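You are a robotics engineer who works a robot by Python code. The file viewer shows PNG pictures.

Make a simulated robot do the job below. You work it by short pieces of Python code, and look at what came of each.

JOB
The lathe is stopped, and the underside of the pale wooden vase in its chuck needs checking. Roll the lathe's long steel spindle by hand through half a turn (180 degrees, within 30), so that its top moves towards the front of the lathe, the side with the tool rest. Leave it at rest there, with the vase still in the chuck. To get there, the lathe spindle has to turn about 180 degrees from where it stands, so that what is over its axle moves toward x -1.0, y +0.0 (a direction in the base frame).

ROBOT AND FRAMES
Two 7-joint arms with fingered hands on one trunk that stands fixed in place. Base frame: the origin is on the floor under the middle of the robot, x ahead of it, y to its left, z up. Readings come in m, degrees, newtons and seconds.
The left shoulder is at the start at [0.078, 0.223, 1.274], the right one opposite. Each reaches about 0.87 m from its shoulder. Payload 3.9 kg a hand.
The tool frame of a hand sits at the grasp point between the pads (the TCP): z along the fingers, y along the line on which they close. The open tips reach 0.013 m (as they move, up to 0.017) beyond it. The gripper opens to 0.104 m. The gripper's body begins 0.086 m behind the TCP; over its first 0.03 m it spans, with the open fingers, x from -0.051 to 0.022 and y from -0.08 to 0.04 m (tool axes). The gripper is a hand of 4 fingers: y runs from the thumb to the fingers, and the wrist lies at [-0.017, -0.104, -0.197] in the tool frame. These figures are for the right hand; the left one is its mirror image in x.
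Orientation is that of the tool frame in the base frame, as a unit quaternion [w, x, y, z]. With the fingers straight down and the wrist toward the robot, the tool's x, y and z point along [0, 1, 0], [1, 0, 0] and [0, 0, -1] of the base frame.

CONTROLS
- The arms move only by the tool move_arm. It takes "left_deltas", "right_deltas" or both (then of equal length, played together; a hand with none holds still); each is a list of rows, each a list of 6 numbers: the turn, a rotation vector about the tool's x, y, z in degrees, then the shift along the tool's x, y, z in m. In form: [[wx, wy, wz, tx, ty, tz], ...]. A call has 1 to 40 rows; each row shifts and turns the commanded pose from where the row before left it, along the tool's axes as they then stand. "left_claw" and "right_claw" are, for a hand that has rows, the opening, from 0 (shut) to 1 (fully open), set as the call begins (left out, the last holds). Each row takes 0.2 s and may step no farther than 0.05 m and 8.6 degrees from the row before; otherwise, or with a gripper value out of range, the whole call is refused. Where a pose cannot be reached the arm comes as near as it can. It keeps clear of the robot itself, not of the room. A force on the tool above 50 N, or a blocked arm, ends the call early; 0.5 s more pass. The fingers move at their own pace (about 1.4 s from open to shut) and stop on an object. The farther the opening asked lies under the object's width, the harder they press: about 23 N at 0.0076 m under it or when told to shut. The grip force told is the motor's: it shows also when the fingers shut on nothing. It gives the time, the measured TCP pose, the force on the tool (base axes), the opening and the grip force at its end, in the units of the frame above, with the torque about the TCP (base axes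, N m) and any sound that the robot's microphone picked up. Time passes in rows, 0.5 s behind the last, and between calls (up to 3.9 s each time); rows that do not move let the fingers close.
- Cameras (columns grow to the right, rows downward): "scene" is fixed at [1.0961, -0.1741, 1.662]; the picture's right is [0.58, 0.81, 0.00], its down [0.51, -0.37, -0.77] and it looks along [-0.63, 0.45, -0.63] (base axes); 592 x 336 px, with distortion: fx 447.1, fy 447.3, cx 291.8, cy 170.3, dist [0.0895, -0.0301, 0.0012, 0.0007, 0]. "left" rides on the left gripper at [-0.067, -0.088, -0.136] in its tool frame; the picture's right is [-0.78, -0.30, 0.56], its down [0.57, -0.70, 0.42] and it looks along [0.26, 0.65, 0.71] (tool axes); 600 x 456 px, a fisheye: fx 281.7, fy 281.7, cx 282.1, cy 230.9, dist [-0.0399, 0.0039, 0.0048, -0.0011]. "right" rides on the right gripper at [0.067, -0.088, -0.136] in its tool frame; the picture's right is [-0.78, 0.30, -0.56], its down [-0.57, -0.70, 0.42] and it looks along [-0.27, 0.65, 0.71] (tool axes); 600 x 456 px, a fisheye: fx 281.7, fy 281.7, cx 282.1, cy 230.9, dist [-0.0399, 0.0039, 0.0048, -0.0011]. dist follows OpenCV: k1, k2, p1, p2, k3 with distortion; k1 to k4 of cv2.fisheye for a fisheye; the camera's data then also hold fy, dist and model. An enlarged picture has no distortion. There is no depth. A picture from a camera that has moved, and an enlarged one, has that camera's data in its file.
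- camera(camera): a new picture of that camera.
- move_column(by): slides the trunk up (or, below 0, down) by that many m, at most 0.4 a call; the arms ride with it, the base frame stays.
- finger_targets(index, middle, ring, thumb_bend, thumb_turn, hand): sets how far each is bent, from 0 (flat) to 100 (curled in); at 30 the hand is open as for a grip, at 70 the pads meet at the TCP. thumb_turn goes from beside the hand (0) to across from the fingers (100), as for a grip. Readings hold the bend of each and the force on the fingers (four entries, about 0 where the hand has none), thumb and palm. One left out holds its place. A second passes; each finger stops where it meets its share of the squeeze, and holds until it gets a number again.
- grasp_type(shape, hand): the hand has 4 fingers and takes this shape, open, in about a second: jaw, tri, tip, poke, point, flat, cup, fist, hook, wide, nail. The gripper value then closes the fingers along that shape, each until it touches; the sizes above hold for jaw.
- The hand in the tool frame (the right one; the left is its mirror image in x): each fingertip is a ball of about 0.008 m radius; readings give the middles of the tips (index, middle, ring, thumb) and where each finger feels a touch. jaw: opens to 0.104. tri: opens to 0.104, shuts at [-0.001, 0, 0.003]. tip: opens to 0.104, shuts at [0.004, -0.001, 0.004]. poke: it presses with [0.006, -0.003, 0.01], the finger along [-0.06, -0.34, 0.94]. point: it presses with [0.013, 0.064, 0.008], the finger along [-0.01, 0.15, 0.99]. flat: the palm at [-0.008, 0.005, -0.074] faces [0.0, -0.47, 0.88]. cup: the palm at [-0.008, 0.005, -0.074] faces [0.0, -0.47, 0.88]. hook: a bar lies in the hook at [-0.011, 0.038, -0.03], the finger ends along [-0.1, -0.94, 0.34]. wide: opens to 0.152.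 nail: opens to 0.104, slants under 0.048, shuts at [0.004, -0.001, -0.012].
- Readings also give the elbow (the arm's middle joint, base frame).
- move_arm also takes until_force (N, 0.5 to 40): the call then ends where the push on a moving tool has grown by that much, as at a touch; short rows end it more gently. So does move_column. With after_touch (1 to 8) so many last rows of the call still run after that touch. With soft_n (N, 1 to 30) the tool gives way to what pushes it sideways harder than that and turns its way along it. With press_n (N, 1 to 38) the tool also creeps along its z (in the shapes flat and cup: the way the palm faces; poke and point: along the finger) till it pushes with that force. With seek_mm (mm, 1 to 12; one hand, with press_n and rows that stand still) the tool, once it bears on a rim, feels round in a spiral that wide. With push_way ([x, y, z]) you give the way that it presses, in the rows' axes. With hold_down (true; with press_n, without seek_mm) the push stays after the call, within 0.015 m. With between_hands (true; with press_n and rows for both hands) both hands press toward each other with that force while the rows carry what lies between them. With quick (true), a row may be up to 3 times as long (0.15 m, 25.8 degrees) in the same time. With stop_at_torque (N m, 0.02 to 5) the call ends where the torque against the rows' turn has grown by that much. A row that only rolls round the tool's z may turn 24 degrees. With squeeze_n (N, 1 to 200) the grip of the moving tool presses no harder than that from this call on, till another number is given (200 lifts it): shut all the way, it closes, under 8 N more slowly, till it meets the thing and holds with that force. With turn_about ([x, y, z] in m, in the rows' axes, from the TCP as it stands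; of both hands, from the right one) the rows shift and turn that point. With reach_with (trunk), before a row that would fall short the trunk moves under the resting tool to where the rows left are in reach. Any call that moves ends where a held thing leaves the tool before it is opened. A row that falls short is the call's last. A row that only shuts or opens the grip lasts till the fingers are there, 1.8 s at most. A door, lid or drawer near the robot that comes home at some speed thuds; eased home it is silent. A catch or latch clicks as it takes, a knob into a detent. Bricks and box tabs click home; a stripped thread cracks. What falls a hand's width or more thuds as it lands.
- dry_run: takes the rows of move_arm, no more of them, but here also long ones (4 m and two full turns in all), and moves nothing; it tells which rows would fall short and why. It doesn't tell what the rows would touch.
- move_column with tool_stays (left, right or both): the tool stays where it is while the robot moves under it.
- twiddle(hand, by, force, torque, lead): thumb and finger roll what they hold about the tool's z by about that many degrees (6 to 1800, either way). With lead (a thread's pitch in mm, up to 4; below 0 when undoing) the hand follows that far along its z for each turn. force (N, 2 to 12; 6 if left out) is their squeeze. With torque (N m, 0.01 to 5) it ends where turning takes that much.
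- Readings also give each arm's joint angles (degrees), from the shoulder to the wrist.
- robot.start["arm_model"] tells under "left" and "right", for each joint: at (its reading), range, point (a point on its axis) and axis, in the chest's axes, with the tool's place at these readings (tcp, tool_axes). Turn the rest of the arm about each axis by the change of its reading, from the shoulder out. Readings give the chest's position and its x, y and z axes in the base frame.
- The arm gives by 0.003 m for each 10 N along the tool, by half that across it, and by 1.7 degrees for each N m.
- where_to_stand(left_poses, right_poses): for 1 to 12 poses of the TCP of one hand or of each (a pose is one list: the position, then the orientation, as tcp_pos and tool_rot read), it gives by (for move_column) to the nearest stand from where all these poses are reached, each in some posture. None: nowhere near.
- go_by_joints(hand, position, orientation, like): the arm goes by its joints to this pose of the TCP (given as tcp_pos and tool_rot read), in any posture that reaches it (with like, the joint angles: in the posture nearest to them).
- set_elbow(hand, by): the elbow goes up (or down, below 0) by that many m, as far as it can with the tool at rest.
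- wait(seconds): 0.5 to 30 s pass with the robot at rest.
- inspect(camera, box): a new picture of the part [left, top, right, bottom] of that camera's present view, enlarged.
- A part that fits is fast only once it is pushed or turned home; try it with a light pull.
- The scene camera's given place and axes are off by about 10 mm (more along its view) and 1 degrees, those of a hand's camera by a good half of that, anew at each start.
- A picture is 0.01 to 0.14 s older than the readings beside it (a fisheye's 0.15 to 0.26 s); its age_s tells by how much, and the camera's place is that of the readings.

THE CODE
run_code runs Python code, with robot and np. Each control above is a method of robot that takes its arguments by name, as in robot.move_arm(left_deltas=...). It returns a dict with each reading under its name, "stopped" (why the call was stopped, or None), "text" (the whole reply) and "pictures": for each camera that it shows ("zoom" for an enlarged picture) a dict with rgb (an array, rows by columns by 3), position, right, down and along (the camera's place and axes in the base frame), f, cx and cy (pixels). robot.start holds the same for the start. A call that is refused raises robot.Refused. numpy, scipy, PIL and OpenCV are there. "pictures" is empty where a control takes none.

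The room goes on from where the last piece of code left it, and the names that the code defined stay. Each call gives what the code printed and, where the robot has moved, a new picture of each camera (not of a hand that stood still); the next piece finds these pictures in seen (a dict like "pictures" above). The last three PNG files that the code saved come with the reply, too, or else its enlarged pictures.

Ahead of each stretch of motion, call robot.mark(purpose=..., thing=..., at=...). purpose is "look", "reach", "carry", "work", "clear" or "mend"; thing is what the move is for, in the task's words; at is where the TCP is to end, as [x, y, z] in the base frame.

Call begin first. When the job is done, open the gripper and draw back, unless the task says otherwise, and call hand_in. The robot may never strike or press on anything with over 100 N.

Request:
begin()

```text
The code runs in /workdir/runs/start0.
time_s: 0.0
left_tcp_pos: [0.4884, 0.3768, 1.2636]
left_tool_rot: [0.0, 0.707, 0.707, 0.0]
left_force: [0.7, 0.4, -0.7]
left_moment: [-0.01, 0.01, 0.01]
left_gripper_width: 0.1038
left_gripper_force: 0.1
left_shape: jaw
left_bend: [30.0, 30.0, 30.0, 30.0, 98.0]
left_finger forces: [0.0, 0.0, 0.0, 0.0, 0.0, 0.0]
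left_fingertips: [[-0.0125, 0.0603, 0.0028], [0.0116, 0.0606, 0.0036], [0.035, 0.0605, 0.0], [-0.0005, -0.0594, 0.0007]]
left_joint angles: [21.6, 68.9, 19.9, 124.7, 71.8, -104.6, 31.3]
left_elbow: [0.1668, 0.4918, 1.1998]
right_tcp_pos: [0.6029, -0.1384, 1.2246]
right_tool_rot: [0.0, 0.707, 0.707, 0.0]
right_force: [-0.4, -0.1, 0.8]
right_moment: [-0.03, 0.01, 0.04]
right_gripper_width: 0.1036
right_gripper_force: 0.0
right_shape: jaw
right_bend: [30.0, 30.0, 30.0, 30.0, 98.0]
right_finger forces: [0.0, 0.0, 0.0, 0.1, 0.1, 0.0]
right_fingertips: [[0.0126, 0.0591, 0.0029], [-0.0109, 0.0601, 0.0038], [-0.0354, 0.0583, 0.0001], [0.0002, -0.06, 0.001]]
right_joint angles: [61.2, 51.4, -34.0, 113.7, 53.4, -100.0, 56.7]
right_elbow: [0.3166, -0.3893, 1.2352]
trunk travel left (down, up): [-0.725, 0.215]
chest position: [-0.0006, -0.0003, 1.2721]
chest axes: [[1.0, -0.0002, -0.0002], [0.0002, 1.0, -0.0001], [0.0002, 0.0001, 1.0]]
at 0 s; pictures: scene, right, left
```

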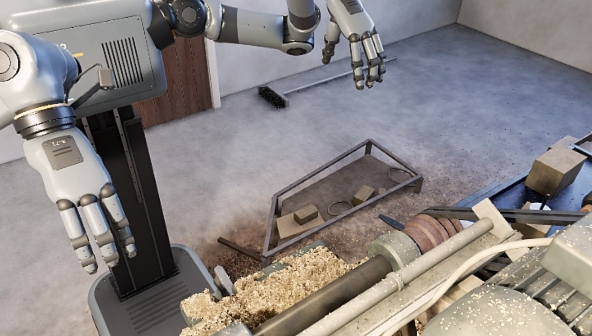

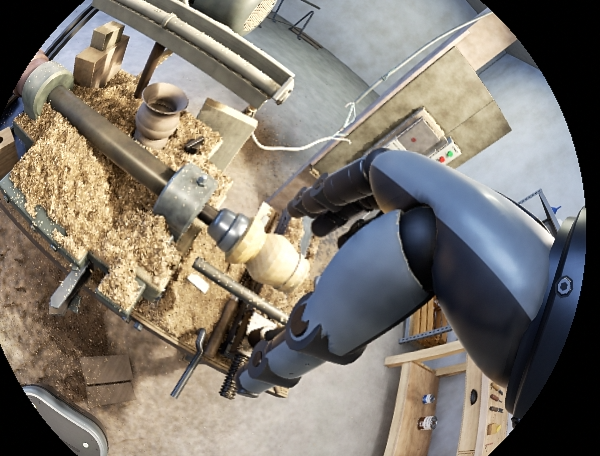

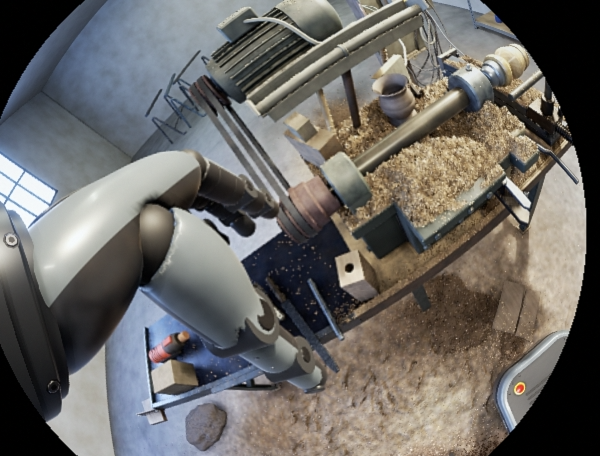

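```python
from PIL import Image
import cv2, json
S=robot.start
print(S.keys())
for k,p in S['pictures'].items():
    print(k,{a:(np.round(b,4).tolist() if a!='rgb' and not isinstance(b,str) else (b.shape if a=='rgb' else b)) for a,b in p.items()})
    Image.fromarray(p['rgb']).resize((p['rgb'].shape[1]*2,p['rgb'].shape[0]*2),Image.LANCZOS).save(f'{k}0.png')
print(S['arm_model'])
```

```text
dict_keys(['stopped', 'text', 'time_s', 'left_tcp_pos', 'left_tool_rot', 'left_force', 'left_moment', 'left_gripper_width', 'left_gripper_force', 'left_shape', 'left_bend', 'left_finger forces', 'left_fingertips', 'left_joint angles', 'left_elbow', 'right_tcp_pos', 'right_tool_rot', 'right_force', 'right_moment', 'right_gripper_width', 'right_gripper_force', 'right_shape', 'right_bend', 'right_finger forces', 'right_fingertips', 'right_joint angles', 'right_elbow', 'trunk travel left (down, up)', 'chest position', 'chest axes', 'pictures', 'arm_model'])
scene {'position': [1.0961, -0.1741, 1.662], 'right': [0.584, 0.8118, 0.0], 'down': [0.5136, -0.3695, -0.7744], 'along': [-0.6287, 0.4522, -0.6327], 'f': 447.1, 'cx': 291.8, 'cy': 170.3, 'fy': 447.3, 'dist': [0.0895, -0.0301, 0.0012, 0.0007, 0.0], 'model': 'radial', 'age_s': 0.085, 'rgb': (336, 592, 3)}
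right {'position': [0.5151, -0.0716, 1.3606], 'right': [0.2953, -0.7762, 0.5571], 'down': [-0.7022, -0.5717, -0.4243], 'along': [0.6478, -0.266, -0.7138], 'f': 281.7, 'cx': 282.1, 'cy': 230.9, 'fy': 281.7, 'dist': [-0.0399, 0.0039, 0.0048, -0.0011], 'model': 'fisheye', 'age_s': 0.177, 'rgb': (456, 600, 3)}
left {'position': [0.4004, 0.3101, 1.4022], 'right': [-0.2969, -0.7754, -0.5574], 'down': [-0.7008, 0.5734, -0.4245], 'along': [0.6487, 0.2646, -0.7135], 'f': 281.7, 'cx': 282.1, 'cy': 230.9, 'fy': 281.7, 'dist': [-0.0399, 0.0039, 0.0048, -0.0011], 'model': 'fisheye', 'age_s': 0.208, 'rgb': (456, 600, 3)}
{'left': {'at': [21.62, 68.86, 19.86, 124.7, 71.84, -104.65, 31.29], 'range': [[-66.0, 170.0], [-23.0, 147.0], [-147.0, 147.0], [2.0, 144.0], [-164.0, 164.0], [-115.0, 115.0], [-172.0, 172.0]], 'point': [[0.0698, 0.1534, 0.0001], [0.0773, 0.2225, 0.0015], [0.0972, 0.3023, -0.0262], [0.1665, 0.4893, -0.072], [0.2407, 0.4574, 0.0072], [0.384, 0.3935, 0.1886], [0.4171, 0.3935, 0.1447]], 'axis': [[0.0001, -0.9553, -0.2956], [0.9296, -0.1089, 0.3521], [-0.2285, -0.9198, 0.3189], [0.5877, -0.3915, -0.708], [-0.5079, 0.5026, -0.6996], [-0.4152, -0.8544, -0.3124], [-0.6018, 0.0004, 0.7987]], 'slides': [False, False, False, False, False, False, False], 'tcp': [0.4884, 0.3766, -0.008], 'tool_axes': [[0.0005, 1.0, -0.0001], [1.0, -0.0005, 0.0], [0.0, -0.0001, -1.0]]}, 'right': {'at': [61.17, 51.36, -34.0, 113.68, 53.36, -100.02, 56.72], 'range': [[-66.0, 170.0], [-23.0, 147.0], [-147.0, 147.0], [2.0, 144.0], [-164.0, 164.0], [-115.0, 115.0], [-172.0, 172.0]], 'point': [[0.0698, -0.1536, 0.0001], [0.0878, -0.22, 0.0102], [0.1506, -0.2768, -0.0084], [0.3175, -0.391, -0.0397], [0.381, -0.3118, 0.01], [0.4978, -0.1548, 0.1486], [0.5309, -0.1548, 0.1047]], 'axis': [[-0.0001, -0.9554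, 0.2954], [-0.482, -0.2588, -0.837], [0.7249, -0.6545, -0.2151], [-0.1384, -0.4442, 0.8852], [0.3269, 0.8232, 0.4642], [0.6675, -0.5488, 0.5032], [0.6019, 0.0, -0.7985]], 'slides': [False, False, False, False, False, False, False], 'tcp': [0.6023, -0.138, -0.0479], 'tool_axes': [[0.0002, 1.0, 0.0001], [1.0, -0.0002, 0.0002], [0.0002, 0.0001, -1.0]]}}
at 0 s; pictures: scene0.png, right0.png, left0.png
```

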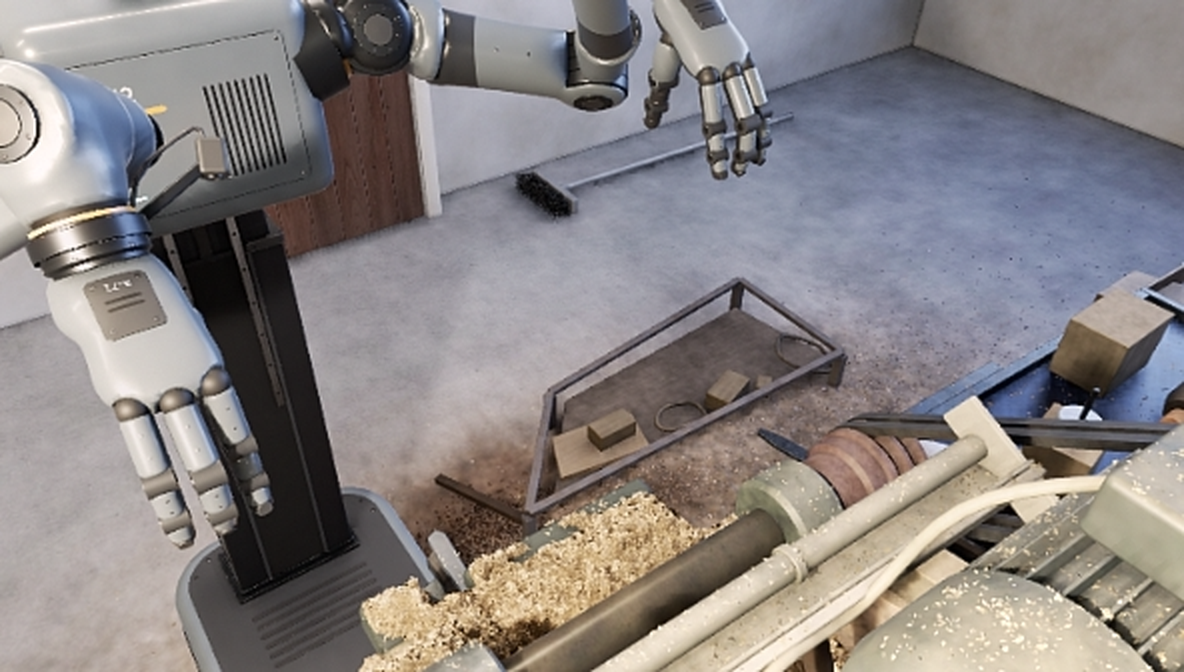

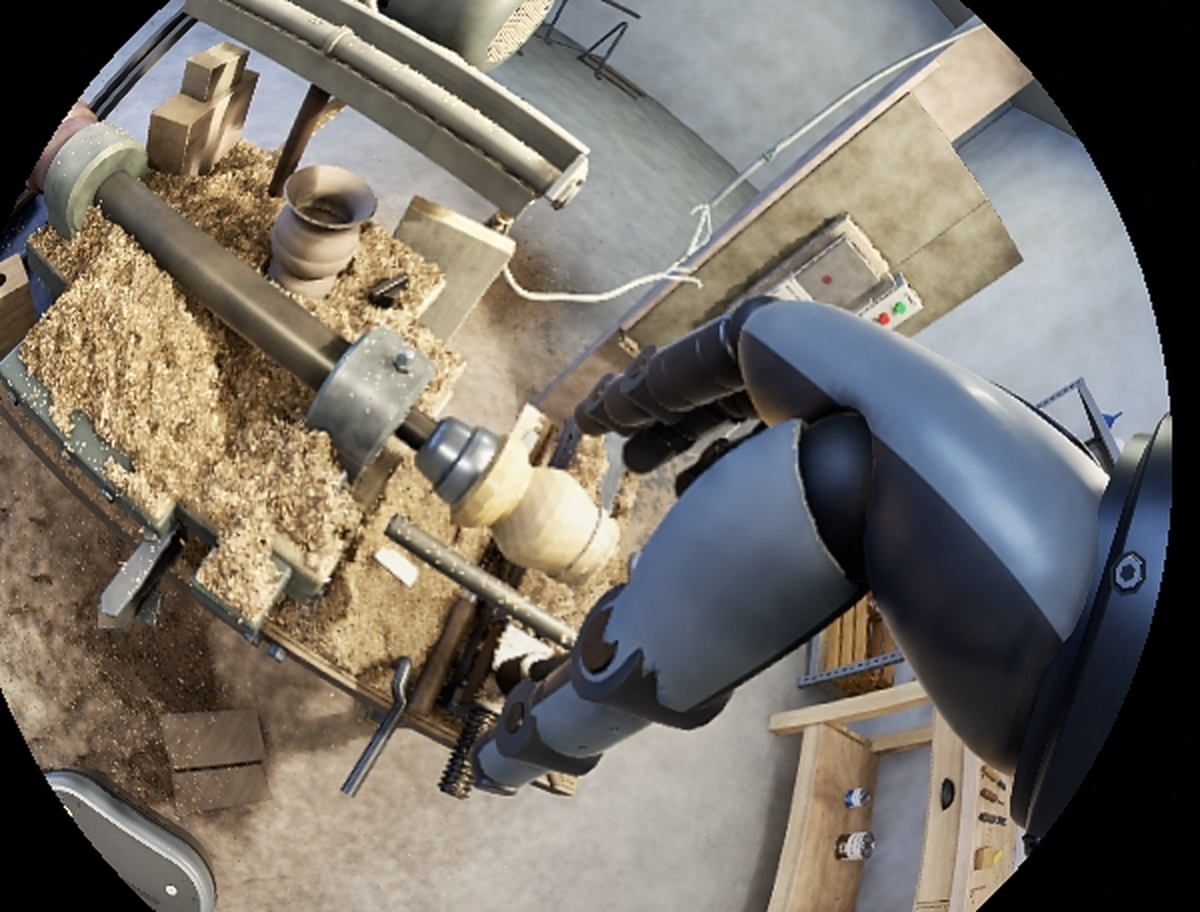

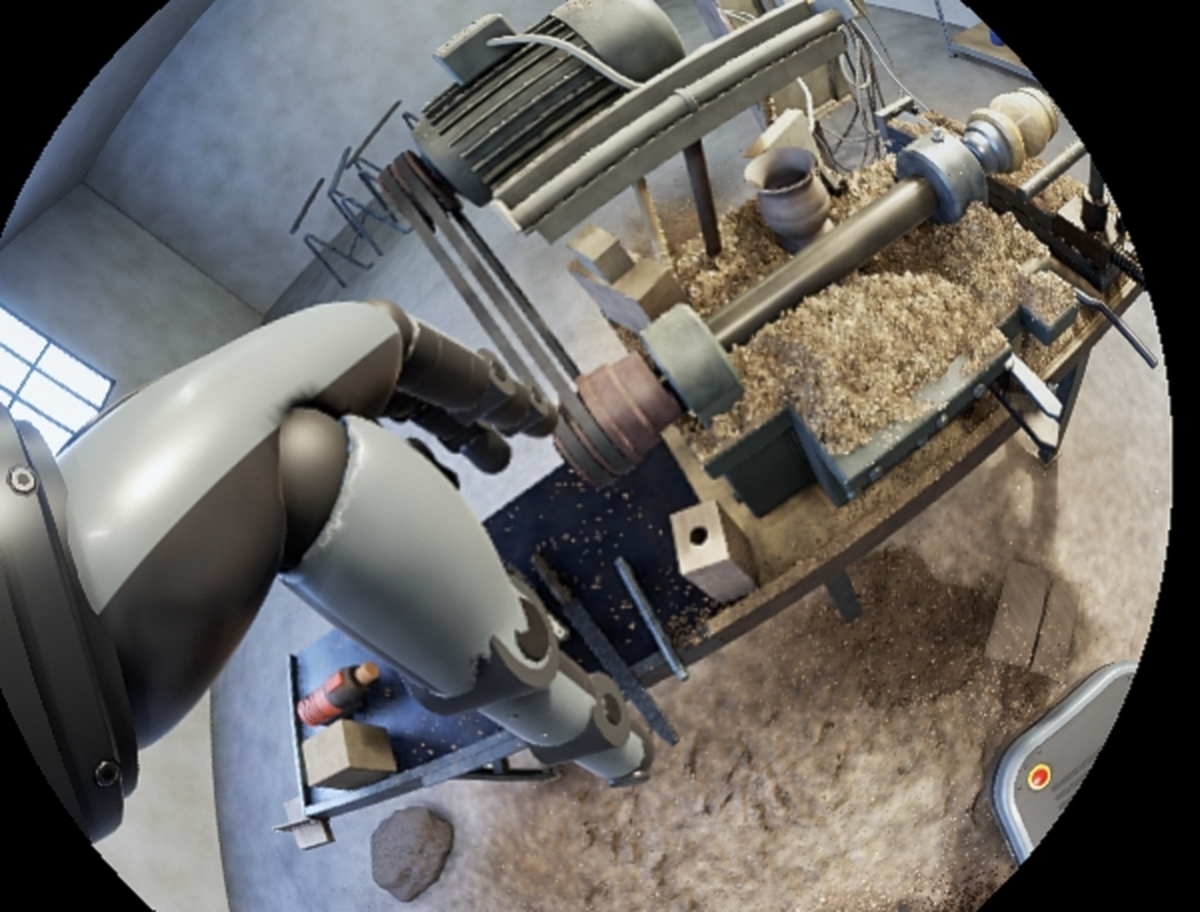

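```python
Z={}
def zoom(name,cam,box):
    r=robot.inspect(camera=cam,box=box)
    p=r['pictures']['zoom']
    Z[name]=p
    print(name,{a:(np.round(b,4).tolist() if a!='rgb' and not isinstance(b,str) else (b.shape if a=='rgb' else b)) for a,b in p.items()})
    Image.fromarray(p['rgb']).save(name+'.png')
    return p
zoom('r_sp','right',[10,40,230,260])
zoom('r_vase','right',[190,180,330,320])
zoom('l_sp','left',[300,20,560,240])
```

```text
r_sp {'position': [0.5151, -0.0716, 1.3606], 'right': [0.2953, -0.7762, 0.5571], 'down': [-0.7022, -0.5717, -0.4243], 'along': [0.6478, -0.266, -0.7138], 'f': 259.6, 'cx': 556.4, 'cy': 556.4, 'age_s': 0.177, 'rgb': (600, 600, 3)}
r_vase {'position': [0.5151, -0.0716, 1.3606], 'right': [0.2953, -0.7762, 0.5571], 'down': [-0.7022, -0.5717, -0.4243], 'along': [0.6478, -0.266, -0.7138], 'f': 1124.1, 'cx': 398.9, 'cy': 214.0, 'age_s': 0.177, 'rgb': (600, 600, 3)}
l_sp {'position': [0.4004, 0.3101, 1.4022], 'right': [-0.2969, -0.7754, -0.5574], 'down': [-0.7008, 0.5734, -0.4245], 'along': [0.6487, 0.2646, -0.7135], 'f': 272.9, 'cx': 14.5, 'cy': 585.2, 'age_s': 0.208, 'rgb': (600, 600, 3)}
at 0 s; pictures: r_sp.png, r_vase.png, l_sp.png
```

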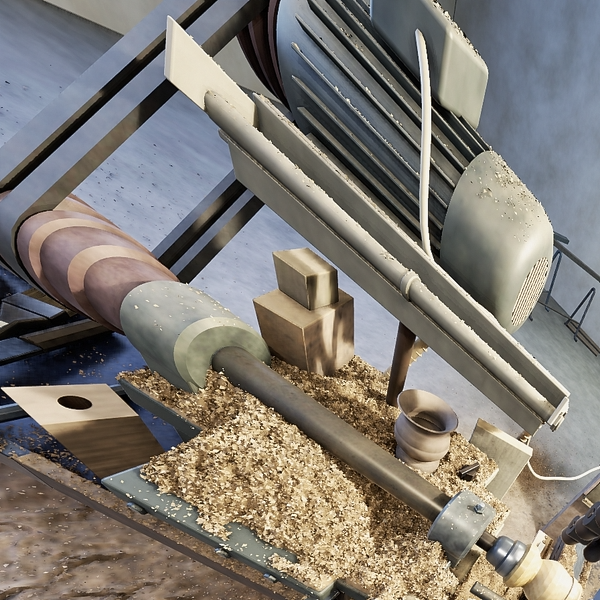

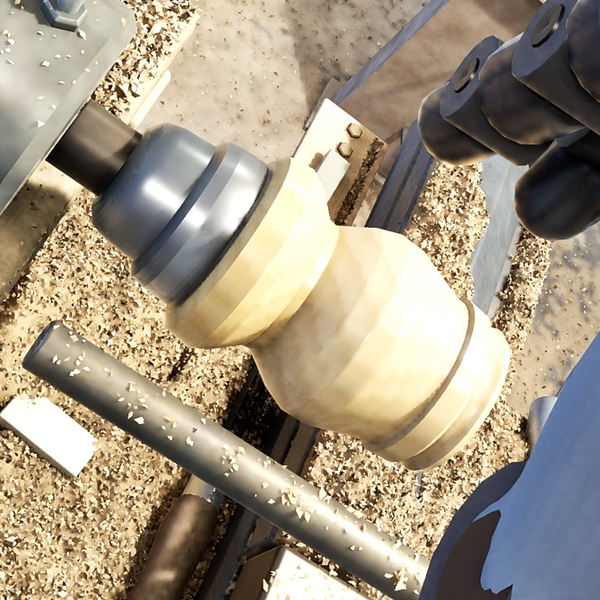

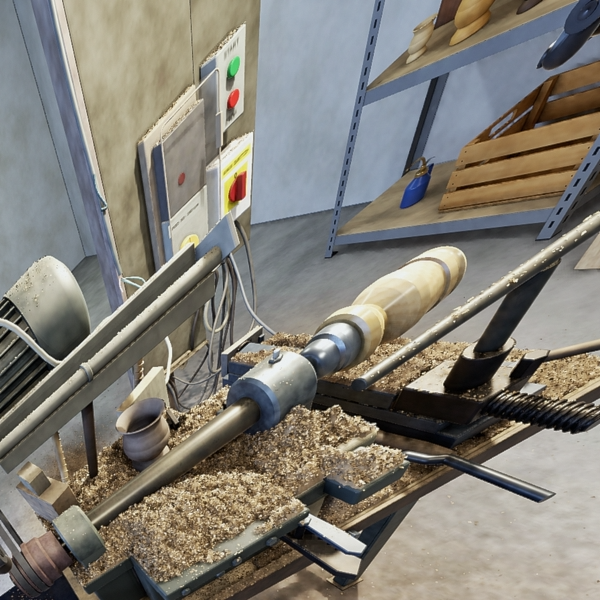

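```python
zoom('r_a','right',[80,100,200,220])
zoom('l_a','left',[345,70,485,210])
zoom('s_a','scene',[230,200,430,336])
```

```text
r_a {'position': [0.5151, -0.0716, 1.3606], 'right': [0.2953, -0.7762, 0.5571], 'down': [-0.7022, -0.5717, -0.4243], 'along': [0.6478, -0.266, -0.7138], 'f': 844.6, 'cx': 854.2, 'cy': 593.5, 'age_s': 0.177, 'rgb': (600, 600, 3)}
l_a {'position': [0.4004, 0.3101, 1.4022], 'right': [-0.2969, -0.7754, -0.5574], 'down': [-0.7008, 0.5734, -0.4245], 'along': [0.6487, 0.2646, -0.7135], 'f': 696.0, 'cx': -158.7, 'cy': 627.0, 'age_s': 0.208, 'rgb': (600, 600, 3)}
s_a {'position': [1.0961, -0.1741, 1.662], 'right': [0.584, 0.8118, 0.0], 'down': [0.5136, -0.3695, -0.7744], 'along': [-0.6287, 0.4522, -0.6327], 'f': 1115.7, 'cx': 202.0, 'cy': -73.4, 'age_s': 0.085, 'rgb': (335, 592, 3)}
at 0 s; pictures: r_a.png, l_a.png, s_a.png
```

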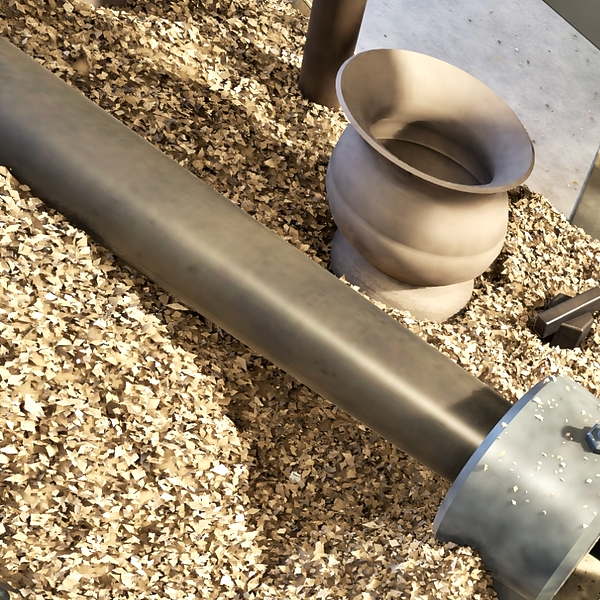

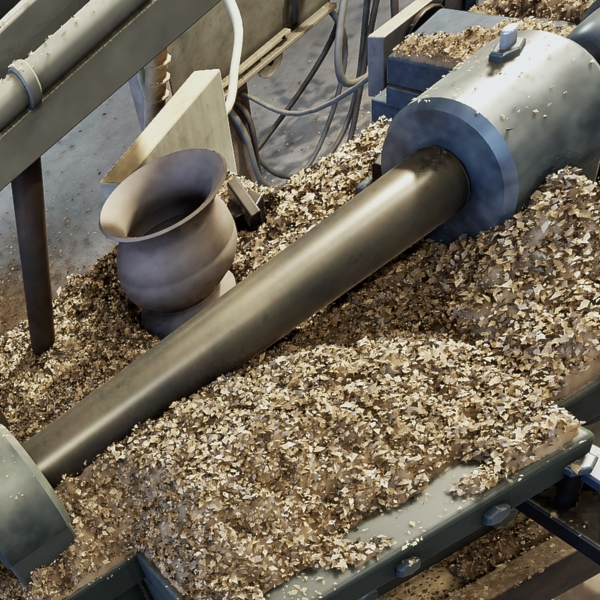

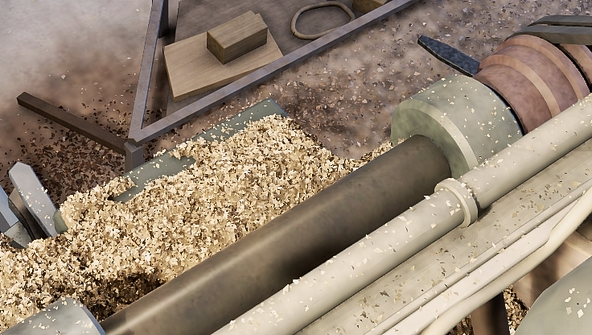

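```python
from scipy.optimize import least_squares
from scipy.spatial.transform import Rotation as Rot
def ray(p,u,v):
    f=p['f'];fy=p.get('fy',f)
    x=(u-p['cx'])/f;y=(v-p['cy'])/fy
    m=p.get('model')
    if m=='fisheye':
        td=np.hypot(x,y);k=p['dist'];t=td
        for _ in range(30):
            t=td/(1+k[0]*t**2+k[1]*t**4+k[2]*t**6+k[3]*t**8)
        d=np.array([x/td*np.sin(t),y/td*np.sin(t),np.cos(t)])
    elif m=='radial':
        K=np.array([[f,0,p['cx']],[0,fy,p['cy']],[0,0,1]])
        q=cv2.undistortPoints(np.array([[[u,v]]],float),K,np.array(p['dist']))[0,0]
        d=np.array([q[0],q[1],1])
    else: d=np.array([x,y,1])
    w=d[0]*np.array(p['right'])+d[1]*np.array(p['down'])+d[2]*np.array(p['along'])
    return np.array(p['position'],float),w/np.linalg.norm(w)
def proj(p,X):
    X=np.atleast_2d(X)-np.array(p['position'])
    c=np.stack([X@np.array(p['right']),X@np.array(p['down']),X@np.array(p['along'])],1)
    f=p['f'];fy=p.get('fy',f);m=p.get('model')
    if m=='fisheye':
        r=np.hypot(c[:,0],c[:,1]);t=np.arctan2(r,c[:,2]);k=p['dist']
        td=t*(1+k[0]*t**2+k[1]*t**4+k[2]*t**6+k[3]*t**8)
        x=c[:,0]/r*td;y=c[:,1]/r*td
    elif m=='radial':
        x=c[:,0]/c[:,2];y=c[:,1]/c[:,2];k=p['dist'];r2=x*x+y*y
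        g=1+k[0]*r2+k[1]*r2**2+k[4]*r2**3
        x,y=x*g+2*k[2]*x*y+k[3]*(r2+2*x*x),y*g+k[2]*(r2+2*y*y)+2*k[3]*x*y
    else: x=c[:,0]/c[:,2];y=c[:,1]/c[:,2]
    return np.stack([x*f+p['cx'],y*fy+p['cy']],1)
def tri(*obs):
    A=np.zeros((3,3));b=np.zeros(3);rs=[]
    for p,u,v in obs:
        o,d=ray(p,u,v);M=np.eye(3)-np.outer(d,d);A+=M;b+=M@o;rs.append((o,M))
    X=np.linalg.solve(A,b)
    return np.round(X,4),[round(float(np.linalg.norm(M@(X-o))),4) for o,M in rs]
edges=[('r_a',[(3,39),(200,179),(330,271),(505,399)]),('r_a',[(8,167),(180,301),(300,381),(450,481)]),
('l_a',[(25,442),(160,341),(235,286),(400,166)]),('l_a',[(60,481),(260,353),(350,291),(440,226)]),
('s_a',[(103,322),(250,233),(410,138)])]
def res(q):
    P=np.array([q[0],0.1,q[1]]);a=np.array([q[2],1,q[3]]);a/=np.linalg.norm(a)
    out=[]
    for n,pts in edges:
        for u,v in pts:
            o,d=ray(Z[n],u,v);nn=np.cross(d,a);nn/=np.linalg.norm(nn)
            out.append((abs((P-o)@nn)-q[4])*(0.3 if n=='s_a' else 1))
    return out
r=least_squares(res,[0.7,1.0,0,0,0.025]);print(r.x,np.round(r.fun,4))
r=least_squares(lambda q:res([q[0],q[1],0,0,q[2]]),[0.7,1.0,0.025]);print(r.x,np.round(r.fun,4))
P0=S['pictures']
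print('nipple',tri((P0['right'],202,179),(P0['left'],469,66.5)))
print('clamp ring',tri((P0['right'],169,19),(P0['left'],342,49),(P0['scene'],396,280)))
print('darkvase mouth',tri((Z['r_a'],435,120),(Z['l_a'],163,195)))
print('tool rest end',tri((Z['r_vase'],40,345),(Z['l_sp'],358,384)))
```

```text
[-0.06801782  0.93419621 -0.11616174 -0.10773352  0.68329285] [-0.0059 -0.003  -0.0012  0.0012  0.0023  0.0035  0.0037  0.0035  0.0036
  0.003   0.0024  0.0005  0.0015 -0.003  -0.0051 -0.007  -0.0041 -0.0005
  0.005 ]
Traceback (most recent call last):
  File "code4", line 52, in <module>
    r=least_squares(lambda q:res([q[0],q[1],0,0,q[2]]),[0.7,1.0,0.025]);print(r.x,np.round(r.fun,4))
  File "code4", line 52, in <lambda>
    r=least_squares(lambda q:res([q[0],q[1],0,0,q[2]]),[0.7,1.0,0.025]);print(r.x,np.round(r.fun,4))
                             ~~~^^^^^^^^^^^^^^^^^^^^^^
  File "code4", line 44, in res
    P=np.array([q[0],0.1,q[1]]);a=np.array([q[2],1,q[3]]);a/=np.linalg.norm(a)
                                                          ^^^^^^^^^^^^^^^^^^^^
numpy._core._exceptions._UFuncOutputCastingError: Cannot cast ufunc 'divide' output from dtype('float64') to dtype('int64') with casting rule 'same_kind'
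at 0 s; pictures: none, as the robot has not moved
```

```python
P0=S['pictures']
print('nipple',tri((P0['right'],202,179),(P0['left'],469,66.5)))
print('clamp ring',tri((P0['right'],169,19),(P0['left'],342,49),(P0['scene'],396,280)))
print('darkvase mouth',tri((Z['r_a'],435,120),(Z['l_a'],163,195)))
print('tool rest end',tri((Z['r_vase'],40,345),(Z['l_sp'],358,384)))
for n,pts in edges:
    for u,v in pts:
        o,d=ray(Z[n],u,v); print(n,np.round(np.degrees(np.arctan2(d[0],-d[2])),2),end='; ')
    print()
sg=[1,-1,1,-1,-1]
def res(q):
    P=np.array([q[0],0.1,q[1]]);a=np.array([q[2],1.,q[3]]);a/=np.linalg.norm(a)
    out=[]
    for s,(n,pts) in zip(sg,edges):
        for u,v in pts:
            o,d=ray(Z[n],u,v);nn=np.cross(d,a);nn/=np.linalg.norm(nn)
            out.append((-s*((P-o)@nn)-q[4])*(0.3 if n=='s_a' else 1))
    return out
r=least_squares(res,[0.7,1.0,0,0,0.025]);print(r.x,np.round(r.fun,4))
r=least_squares(lambda q:res([q[0],q[1],0,0,q[2]]),[0.7,1.0,0.025]);print(r.x,np.round(r.fun,4))
```

```text
nipple (array([ 0.7558, -0.0459,  1.0775]), [0.0046, 0.0046])
clamp ring (array([0.8759, 0.1506, 1.1844]), [0.0087, 0.0053, 0.0055])
darkvase mouth (array([0.8543, 0.0962, 1.0689]), [0.0049, 0.0049])
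tool rest end (array([ 0.6928, -0.1046,  0.9999]), [0.0028, 0.0028])
r_a 39.14; r_a 39.18; r_a 39.22; r_a 39.08; 
r_a 33.74; r_a 32.93; r_a 32.96; r_a 33.0; 
l_a 45.34; l_a 45.23; l_a 45.11; l_a 44.83; 
l_a 41.3; l_a 40.23; l_a 40.05; l_a 40.04; 
s_a -28.79; s_a -28.68; s_a -28.46; 
[0.77363589 1.00188684 0.01438487 0.02079908 0.02274997] [-0.0001  0.0022  0.0039  0.005  -0.0045 -0.0001 -0.0016 -0.0036 -0.0044
 -0.0027 -0.0024 -0.0024 -0.0026  0.0038  0.004   0.0026  0.0037  0.0034
  0.0026]
[0.77274004 1.00346179 0.02290199] [ 0.0027  0.003   0.0033  0.0023 -0.007  -0.0008 -0.001  -0.0013 -0.001
 -0.002  -0.0031 -0.0059 -0.0063  0.0038  0.0055  0.0056  0.0033  0.0029
  0.002 ]
at 0 s; pictures: none, as the robot has not moved
```

```python
def tiles(cam,x0,y0,x1,y1,size=100,step=80):
    T=[]
    xs=list(range(x0,max(x0+1,x1-size+step),step));ys=list(range(y0,max(y0+1,y1-size+step),step))
    for y in ys:
        for x in xs:
            try:
                T.append(robot.inspect(camera=cam,box=[x,y,x+size,y+size])['pictures']['zoom'])
            except Exception as e: print('fail',x,y,e)
    return T
def sample(T,X):
    sh=X.shape[:-1];X=X.reshape(-1,3)
    out=np.zeros((len(X),3),np.float32);best=np.zeros(len(X))
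    for p in T:
        uv=proj(p,X);h,w=p['rgb'].shape[:2]
        front=(X-np.array(p['position']))@np.array(p['along'])>0
        m=np.minimum(np.minimum(uv[:,0],w-1-uv[:,0]),np.minimum(uv[:,1],h-1-uv[:,1]))
        ok=(m>0)&front
        sc=np.where(ok,p['f']*np.minimum(1,m/10),0)
        idx=np.where(sc>best)[0]
        if len(idx)==0: continue
        from scipy.ndimage import map_coordinates
        for c in range(3):
            out[idx,c]=map_coordinates(p['rgb'][:,:,c].astype(np.float32),[uv[idx,1],uv[idx,0]],order=1)
        best[idx]=sc[idx]
    return out.reshape(*sh,3)
TR0=tiles('right',10,20,330,320)
TL0=tiles('left',280,20,560,260)
print(len(TR0),len(TL0))
def ortho(T,z,xr=(0.55,0.98),yr=(-0.28,0.42),s=0.0006):
    xs=np.arange(xr[1],xr[0],-s);ys=np.arange(yr[1],yr[0],-s)
    X=np.stack(list(np.meshgrid(xs,ys,indexing='ij'))+[np.full((len(xs),len(ys)),z)],-1)
    im=np.clip(sample(T,X),0,255).astype(np.uint8).copy()
    for x in np.arange(np.ceil(xr[0]*20)/20,xr[1],0.05):
        r=int((xr[1]-x)/s);cv2.line(im,(0,r),(12,r),(255,0,0),1);cv2.putText(im,f'{x:.2f}',(14,r+4),0,0.4,(255,0,0),1)
    for y in np.arange(np.ceil(yr[0]*20)/20,yr[1],0.05):
        c=int((yr[1]-y)/s);cv2.line(im,(c,0),(c,12),(255,0,0),1);cv2.putText(im,f'{y:.2f}',(c-14,24),0,0.4,(255,0,0),1)
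    return im
Image.fromarray(ortho(TR0,1.01)).save('oR.png');Image.fromarray(ortho(TL0,1.01)).save('oL.png')
```

```text
fail 520 20 620 is not a number from 0 to 600
fail 520 100 620 is not a number from 0 to 600
fail 520 180 620 is not a number from 0 to 600
16 9
at 0 s; pictures: oR.png, oL.png
```

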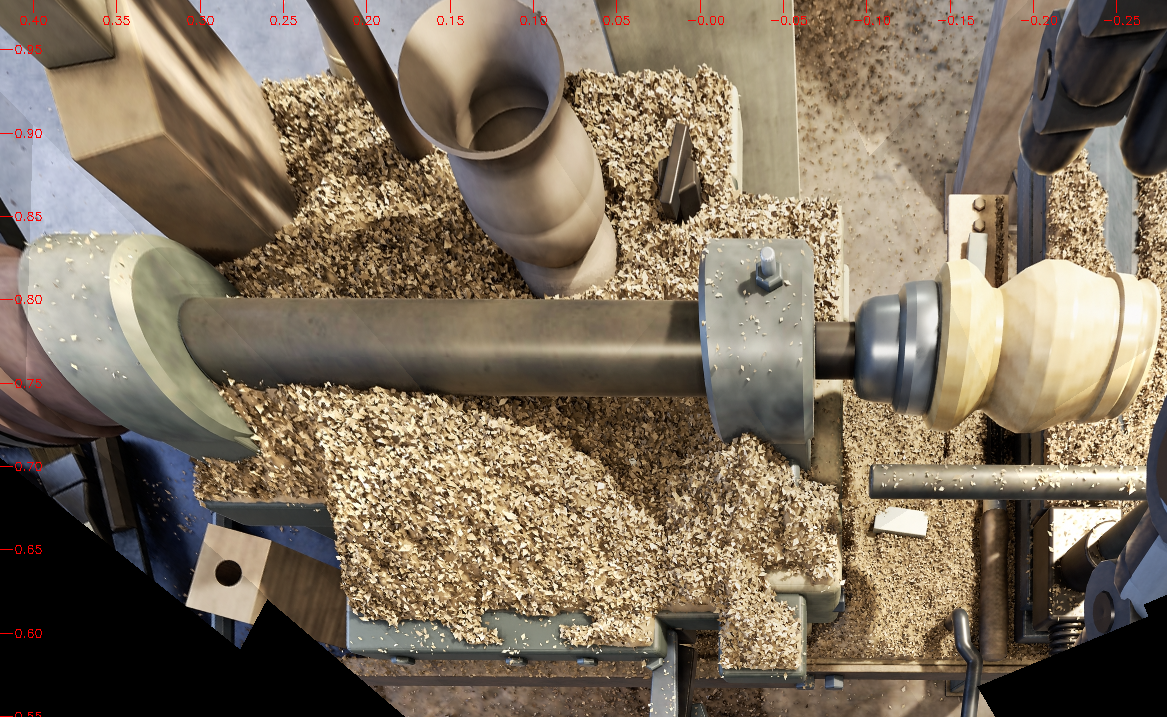

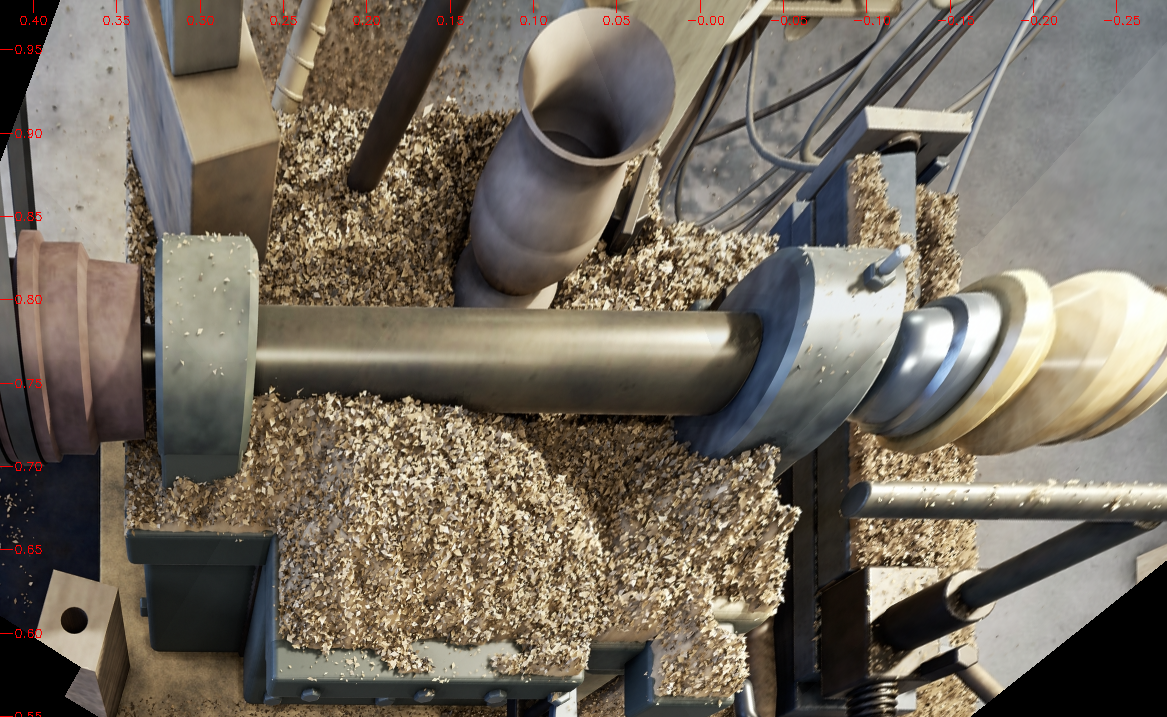

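```python
import copy
s=0.0006;xr=(0.55,0.98);yr=(-0.28,0.42)
def g2w(c,r,z): return np.array([xr[1]-r*s,yr[1]-c*s,z])
oR=ortho(TR0,1.01);oL=ortho(TL0,1.01)
pairs=[((768,251),(903,248)),((228,572),(73,620)),((402,661),(310,696)),((516,661),(425,696)),((586,661),(495,697)),((104,159),(192,166)),((872,481),(857,500)),((500,159),(607,166))]
def adj(p,q):
    p=dict(p);R=Rot.from_rotvec(q[3:]).as_matrix()
    p['position']=np.array(p['position'])+q[:3]
    for k in('right','down','along'):p[k]=R@np.array(p[k])
    return p
cR=np.array(P0['right']['position']);cL=np.array(P0['left']['position'])
def tri2(a,b,q=np.zeros(12)):
    d1=Rot.from_rotvec(q[3:6]).apply(g2w(*a,1.01)-cR);d2=Rot.from_rotvec(q[9:12]).apply(g2w(*b,1.01)-cL)
    o1=cR+q[:3];o2=cL+q[6:9];d1/=np.linalg.norm(d1);d2/=np.linalg.norm(d2)
    n=np.cross(d1,d2);n/=np.linalg.norm(n)
    t=np.linalg.lstsq(np.stack([d1,-d2],1),o2-o1,rcond=None)[0]
    return (o1+t[0]*d1+o2+t[1]*d2)/2,(o2-o1)@n
for a,b in pairs: print(tri2(a,b))
def rs(q): return np.r_[[tri2(a,b,q)[1]/0.0007 for a,b in pairs[:7]],q/np.array([.004]*3+[.007]*3+[.004]*3+[.007]*3)]
qq=least_squares(rs,np.zeros(12),x_scale=0.005).x;print(np.round(qq,4))
for a,b in pairs: print(tri2(a,b,qq))
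TRa=[adj(p,qq[:6]) for p in TR0];TLa=[adj(p,qq[6:]) for p in TL0]
from scipy.ndimage import gaussian_filter as gf
def sweep(TA,TB,xr,yr,zs,s=0.001,sig=7):
    xs=np.arange(xr[1],xr[0],-s);ys=np.arange(yr[1],yr[0],-s);G=np.meshgrid(xs,ys,indexing='ij')
    C=[]
    for z in zs:
        X=np.stack([G[0],G[1],np.full(G[0].shape,z)],-1)
        a=np.log(sample(TA,X).mean(-1)+20);b=np.log(sample(TB,X).mean(-1)+20)
        a=gf(a,0.8)-gf(a,4);b=gf(b,0.8)-gf(b,4)
        C.append(gf(a*b,sig)/np.sqrt(gf(a*a,sig)*gf(b*b,sig)+1e-7))
    return xs,ys,np.array(C)
zs=np.arange(0.92,1.05,0.0015)
xs,ys,C=sweep(TRa,TLa,(0.58,0.92),(-0.06,0.30),zs)
H=zs[C.argmax(0)];Q=C.max(0)
print('     ',' '.join(f'{y:5.2f}' for y in ys[10::20]))
for i in range(5,len(xs),15):
    print(f'{xs[i]:.3f}',' '.join((f'{H[i,j]:.3f}' if Q[i,j]>0.35 else '  .  ') for j in range(10,len(ys),20)))
im=cv2.applyColorMap(((H-0.92)/0.13*255).astype(np.uint8),cv2.COLORMAP_JET)[:,:,::-1].copy();im[Q<0.33]=0
Image.fromarray(im).resize((im.shape[1]*2,im.shape[0]*2)).save('H.png')
```

```text
(array([ 0.76107514, -0.04772654,  1.0796991 ]), np.float64(0.008768771177422871))
(array([0.67270438, 0.3964757 , 0.89558236]), np.float64(0.007450323467668929))
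(array([0.59223062, 0.22229094, 0.94682503]), np.float64(0.007085295166469979))
(array([0.59228111, 0.14195979, 0.94660954]), np.float64(0.007041272856040616))
(array([0.59217628, 0.0927506 , 0.94579766]), np.float64(0.007560256197131399))
(array([0.83783044, 0.30560815, 1.04942994]), np.float64(0.007224287837722266))
(array([ 0.69147757, -0.1046871 ,  1.00080074]), np.float64(0.008290717001865325))
(array([0.82205448, 0.08865793, 1.06331886]), np.float64(0.008789034607855128))
[-0.0019 -0.0004 -0.0015  0.0012  0.0026  0.0004  0.0019  0.0004  0.0015
 -0.0029 -0.0033  0.002 ]
(array([ 0.76070738, -0.04720473,  1.08142028]), np.float64(0.00026095632251442826))
(array([0.67163098, 0.39477291, 0.89861739]), np.float64(0.00023701250654024303))
(array([0.59189101, 0.22120912, 0.94956813]), np.float64(-7.264970336988828e-05))
(array([0.59195321, 0.14114591, 0.94979014]), np.float64(-0.0002645067799045903))
(array([0.59182407, 0.0921695 , 0.9493592 ]), np.float64(0.00017957564210823915))
(array([0.83683755, 0.30548536, 1.05092516]), np.float64(-0.00020651514464889296))
(array([ 0.69014707, -0.10331745,  1.00503045]), np.float64(-7.021691933493571e-05))
(array([0.82176593, 0.08900936, 1.06460533]), np.float64(0.0005272691524722766))
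       0.29  0.27  0.25  0.23  0.21  0.19  0.17  0.15  0.13  0.11  0.09  0.07  0.05  0.03  0.01 -0.01 -0.03 -0.05
0.915   .     .     .   0.980   .   0.978   .     .     .   0.966   .     .   0.987   .   0.972   .   0.966   .  
0.900   .     .     .     .     .     .     .     .     .   0.968 0.986   .     .   0.989   .     .     .     .  
0.885   .     .     .     .   0.987   .     .     .     .   1.049 1.044   .     .   0.989   .     .     .     .  
0.870   .   0.987 1.029   .   0.984   .     .     .     .   1.046   .     .     .     .   0.984   .     .   0.977
0.855   .     .     .   0.995   .     .     .     .   1.011   .   0.986 1.014   .     .     .     .     .     .  
0.840   .     .   0.999   .     .     .     .     .     .   0.984 0.986   .     .     .     .     .   0.951   .  
0.825   .     .   1.001   .     .     .     .     .     .   1.022 1.026   .     .     .     .     .   0.965   .  
0.810   .     .   1.002   .     .     .     .     .     .     .     .     .     .     .   1.049   .     .     .  
0.795   .     .     .     .     .     .     .     .     .     .   1.037   .     .     .     .     .     .     .  
0.780   .     .     .     .     .     .     .     .     .     .     .     .   1.029   .     .     .     .     .  
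0.765   .     .   1.023 1.041 1.019 1.022 1.025 1.023 1.025 1.023   .     .   0.977 0.974   .     .     .     .  
0.750   .   1.049 1.035 1.038 1.028 1.026 1.035 1.035 1.032 1.032 1.029 1.028   .     .   1.046 1.047   .     .  
0.735   .     .   1.016 1.028 1.028 1.026 1.025 1.023 1.025 1.044 1.044 1.044 1.047 1.049   .     .     .     .  
0.720   .     .     .     .   1.026 1.028 1.025 1.023 1.017 1.013   .     .     .     .     .     .   1.026 1.049
0.705 0.959   .     .     .     .     .   1.025   .   1.016   .     .     .     .     .     .     .   1.026 0.966
0.690 0.965 0.974   .     .     .     .     .     .     .     .     .     .     .     .     .     .     .   0.956
0.675   .     .     .     .     .     .     .     .     .     .     .     .     .   0.978   .     .     .     .  
0.660   .     .     .     .     .     .     .     .     .     .     .     .     .     .     .   0.996   .     .  
0.645   .   0.953   .     .     .     .     .     .     .     .     .     .   0.975   .     .     .     .   0.975
0.630   .   0.944   .     .     .     .     .   0.975 0.966   .     .   0.975   .     .     .     .     .   0.974
0.615   .   1.044 0.959 0.968 0.968 0.968   .   0.969 0.966 0.983 0.966   .     .   0.963   .     .     .     .  
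0.600   .   1.016   .   0.966 0.968 0.966 0.968 0.968 0.968 0.966 0.968   .   0.962   .     .     .     .     .  
0.585   .   1.016   .     .   0.969 0.969 0.968 0.960   .   0.969 0.953   .   0.966 0.941 1.049   .     .     .
at 0 s; pictures: H.png
```

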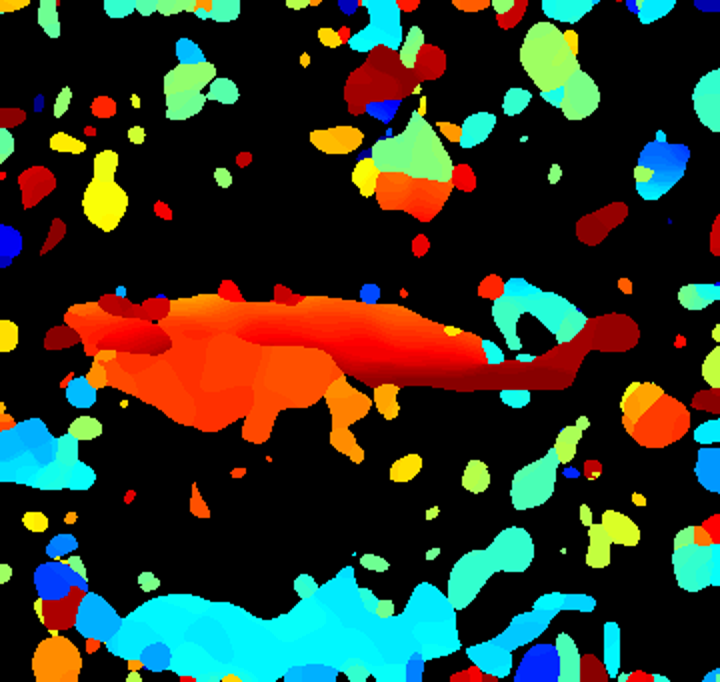

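```python
TS0=tiles('scene',230,236,410,336)
TR0f=tiles('right',60,85,320,300,size=70,step=55)
print('post base',tri2((412,158),(360,190),qq))
print('blocks near corner',tri2((295,212),(268,232),qq))
def unwrap(T,cx,cz,rf,ys,angs):
    # angle from top, positive toward -x
    A,Y=np.meshgrid(np.radians(angs),ys,indexing='ij');R=rf(Y) if callable(rf) else rf
    return sample(T,np.stack([cx-R*np.sin(A),Y,cz+R*np.cos(A)],-1))
edges2=edges
Za={'r_a':adj(Z['r_a'],qq[:6]),'l_a':adj(Z['l_a'],qq[6:]),'s_a':Z['s_a']}
def res(q):
    P=np.array([q[0],0.1,q[1]]);a=np.array([q[2],1.,q[3]]);a/=np.linalg.norm(a)
    out=[]
    for s_,(n,pts) in zip(sg,edges):
        for k,(u,v) in enumerate(pts):
            if s_==-1 and n!='s_a' and k==0: continue
            o,d=ray(Za[n],u,v);nn=np.cross(d,a);nn/=np.linalg.norm(nn)
            out.append((-s_*((P-o)@nn)-q[4])*(0.05 if n=='s_a' else 1))
    return out+[q[2]*0.05,q[3]*0.05]
r=least_squares(res,[0.77,1.0,0,0,0.025]);print(r.x,np.round(r.fun,4))
u=unwrap([adj(p,qq[:6]) for p in TR0f],r.x[0],r.x[1],r.x[4],np.arange(0.27,-0.01,-0.0003),np.arange(-50,125,0.6))
g=np.log(u.mean(-1)+10);g=gf(g,1.5)-gf(g,(1.5,40))
Image.fromarray(np.vstack([np.clip(u,0,255),np.repeat(np.clip(128+g*1200,0,255)[...,None],3,2)]).astype(np.uint8)).save('unw.png')
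zoom('r_v2','right',[225,215,315,305])
```

```text
post base (array([0.91387154, 0.19416585, 0.97699099]), np.float64(0.001229438040714404))
blocks near corner (array([0.8647946 , 0.25672892, 0.99369389]), np.float64(-0.0016807058836571759))
[ 0.7603226   1.01824549 -0.00134762  0.01355681  0.02259127] [-0.0009 -0.0001  0.0006  0.0002  0.0006  0.0001 -0.0006  0.0003  0.0007
  0.0003 -0.001  -0.0005  0.0005 -0.0001 -0.0003 -0.0004 -0.0006 -0.0001
  0.0007]
r_v2 {'position': [0.5151, -0.0716, 1.3606], 'right': [0.2953, -0.7762, 0.5571], 'down': [-0.7022, -0.5717, -0.4243], 'along': [0.6478, -0.266, -0.7138], 'f': 1806.1, 'cx': 382.0, 'cy': 104.0, 'age_s': 0.177, 'rgb': (600, 600, 3)}
at 0 s; pictures: unw.png, r_v2.png
```

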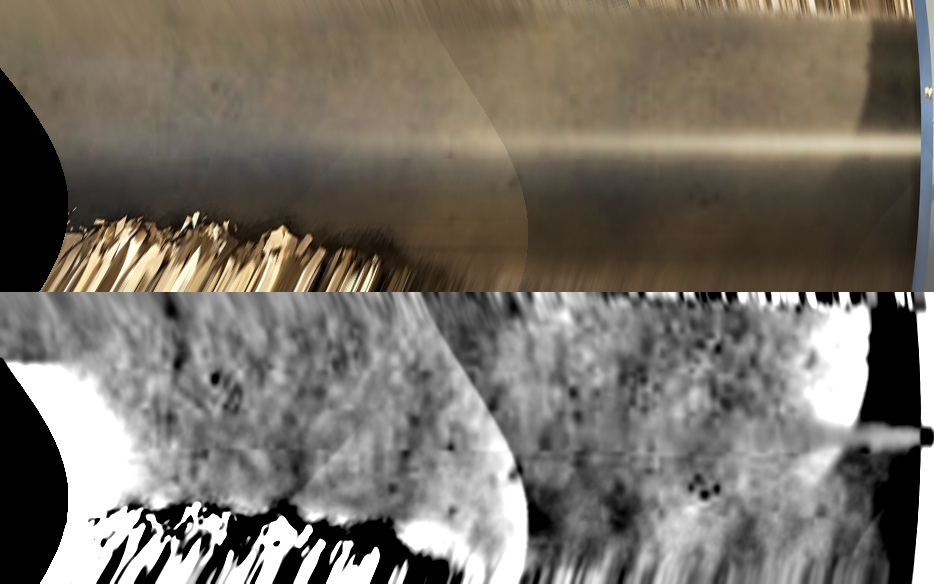

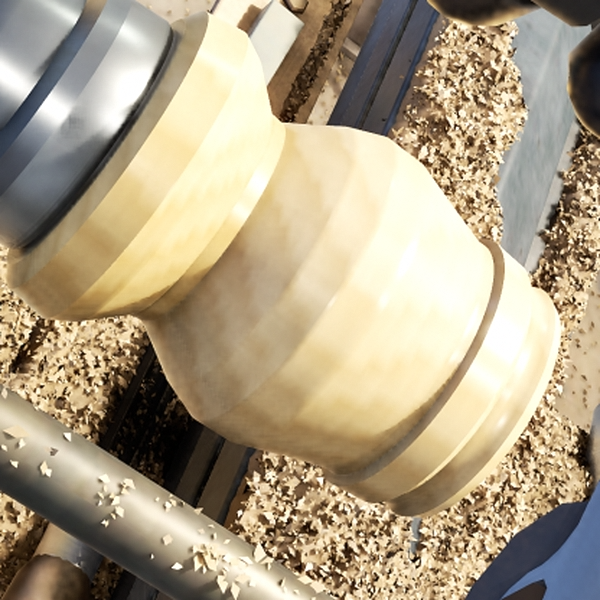

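```python
robot.mark(purpose='reach',thing='lathe spindle',at=[0.74,0.185,1.0])
r=robot.grasp_type(shape='flat',hand='left')
print(r['text'])
zoom('s_hand','scene',[300,0,420,110])
```

```text
time_s: 0.9
left_tcp_pos: [0.4884, 0.3769, 1.2637]
left_tool_rot: [0.0, 0.707, 0.707, 0.0]
left_force: [-0.3, -0.7, 0.0]
left_moment: [-0.03, 0.0, 0.0]
left_gripper_width: 0.0001
left_gripper_force: 0.0
left_shape: flat
left_bend: [4.0, 4.0, 2.0, 33.0, 4.0]
left_finger forces: [0.0, 0.0, 0.0, 0.1, 0.0, 0.1]
left_fingertips: [[-0.0161, 0.0901, -0.0172], [0.0107, 0.1009, -0.0143], [0.0377, 0.0949, -0.0208], [-0.0478, 0.0528, -0.045]]
left_joint angles: [21.6, 68.9, 19.8, 124.7, 71.8, -104.7, 31.3]
left_elbow: [0.1668, 0.4918, 1.1998]
right_tcp_pos: [0.603, -0.1382, 1.2246]
right_tool_rot: [0.0, 0.707, 0.707, 0.0]
right_force: [0.2, 0.8, -0.5]
right_moment: [0.01, 0.01, -0.01]
right_gripper_width: 0.1036
right_gripper_force: 0.1
right_shape: jaw
right_bend: [30.0, 30.0, 30.0, 30.0, 98.0]
right_finger forces: [0.0, 0.1, 0.0, 0.0, 0.1, 0.1]
right_fingertips: [[0.0126, 0.0591, 0.0029], [-0.0109, 0.0601, 0.0038], [-0.0354, 0.0583, 0.0001], [0.0002, -0.06, 0.001]]
right_joint angles: [61.2, 51.4, -34.0, 113.7, 53.4, -100.0, 56.7]
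right_elbow: [0.3166, -0.3893, 1.2352]
trunk travel left (down, up): [-0.725, 0.215]
chest position: [-0.0006, -0.0003, 1.2721]
chest axes: [[1.0, 0.0001, -0.0002], [-0.0001, 1.0, -0.0001], [0.0002, 0.0001, 1.0]]
s_hand {'position': [1.0961, -0.1741, 1.662], 'right': [0.584, 0.8118, 0.0], 'down': [0.5136, -0.3695, -0.7744], 'along': [-0.6287, 0.4522, -0.6327], 'f': 1377.3, 'cx': 87.7, 'cy': 518.7, 'age_s': 0.087, 'rgb': (335, 592, 3)}
at 1 s; pictures: scene, left, s_hand.png
```

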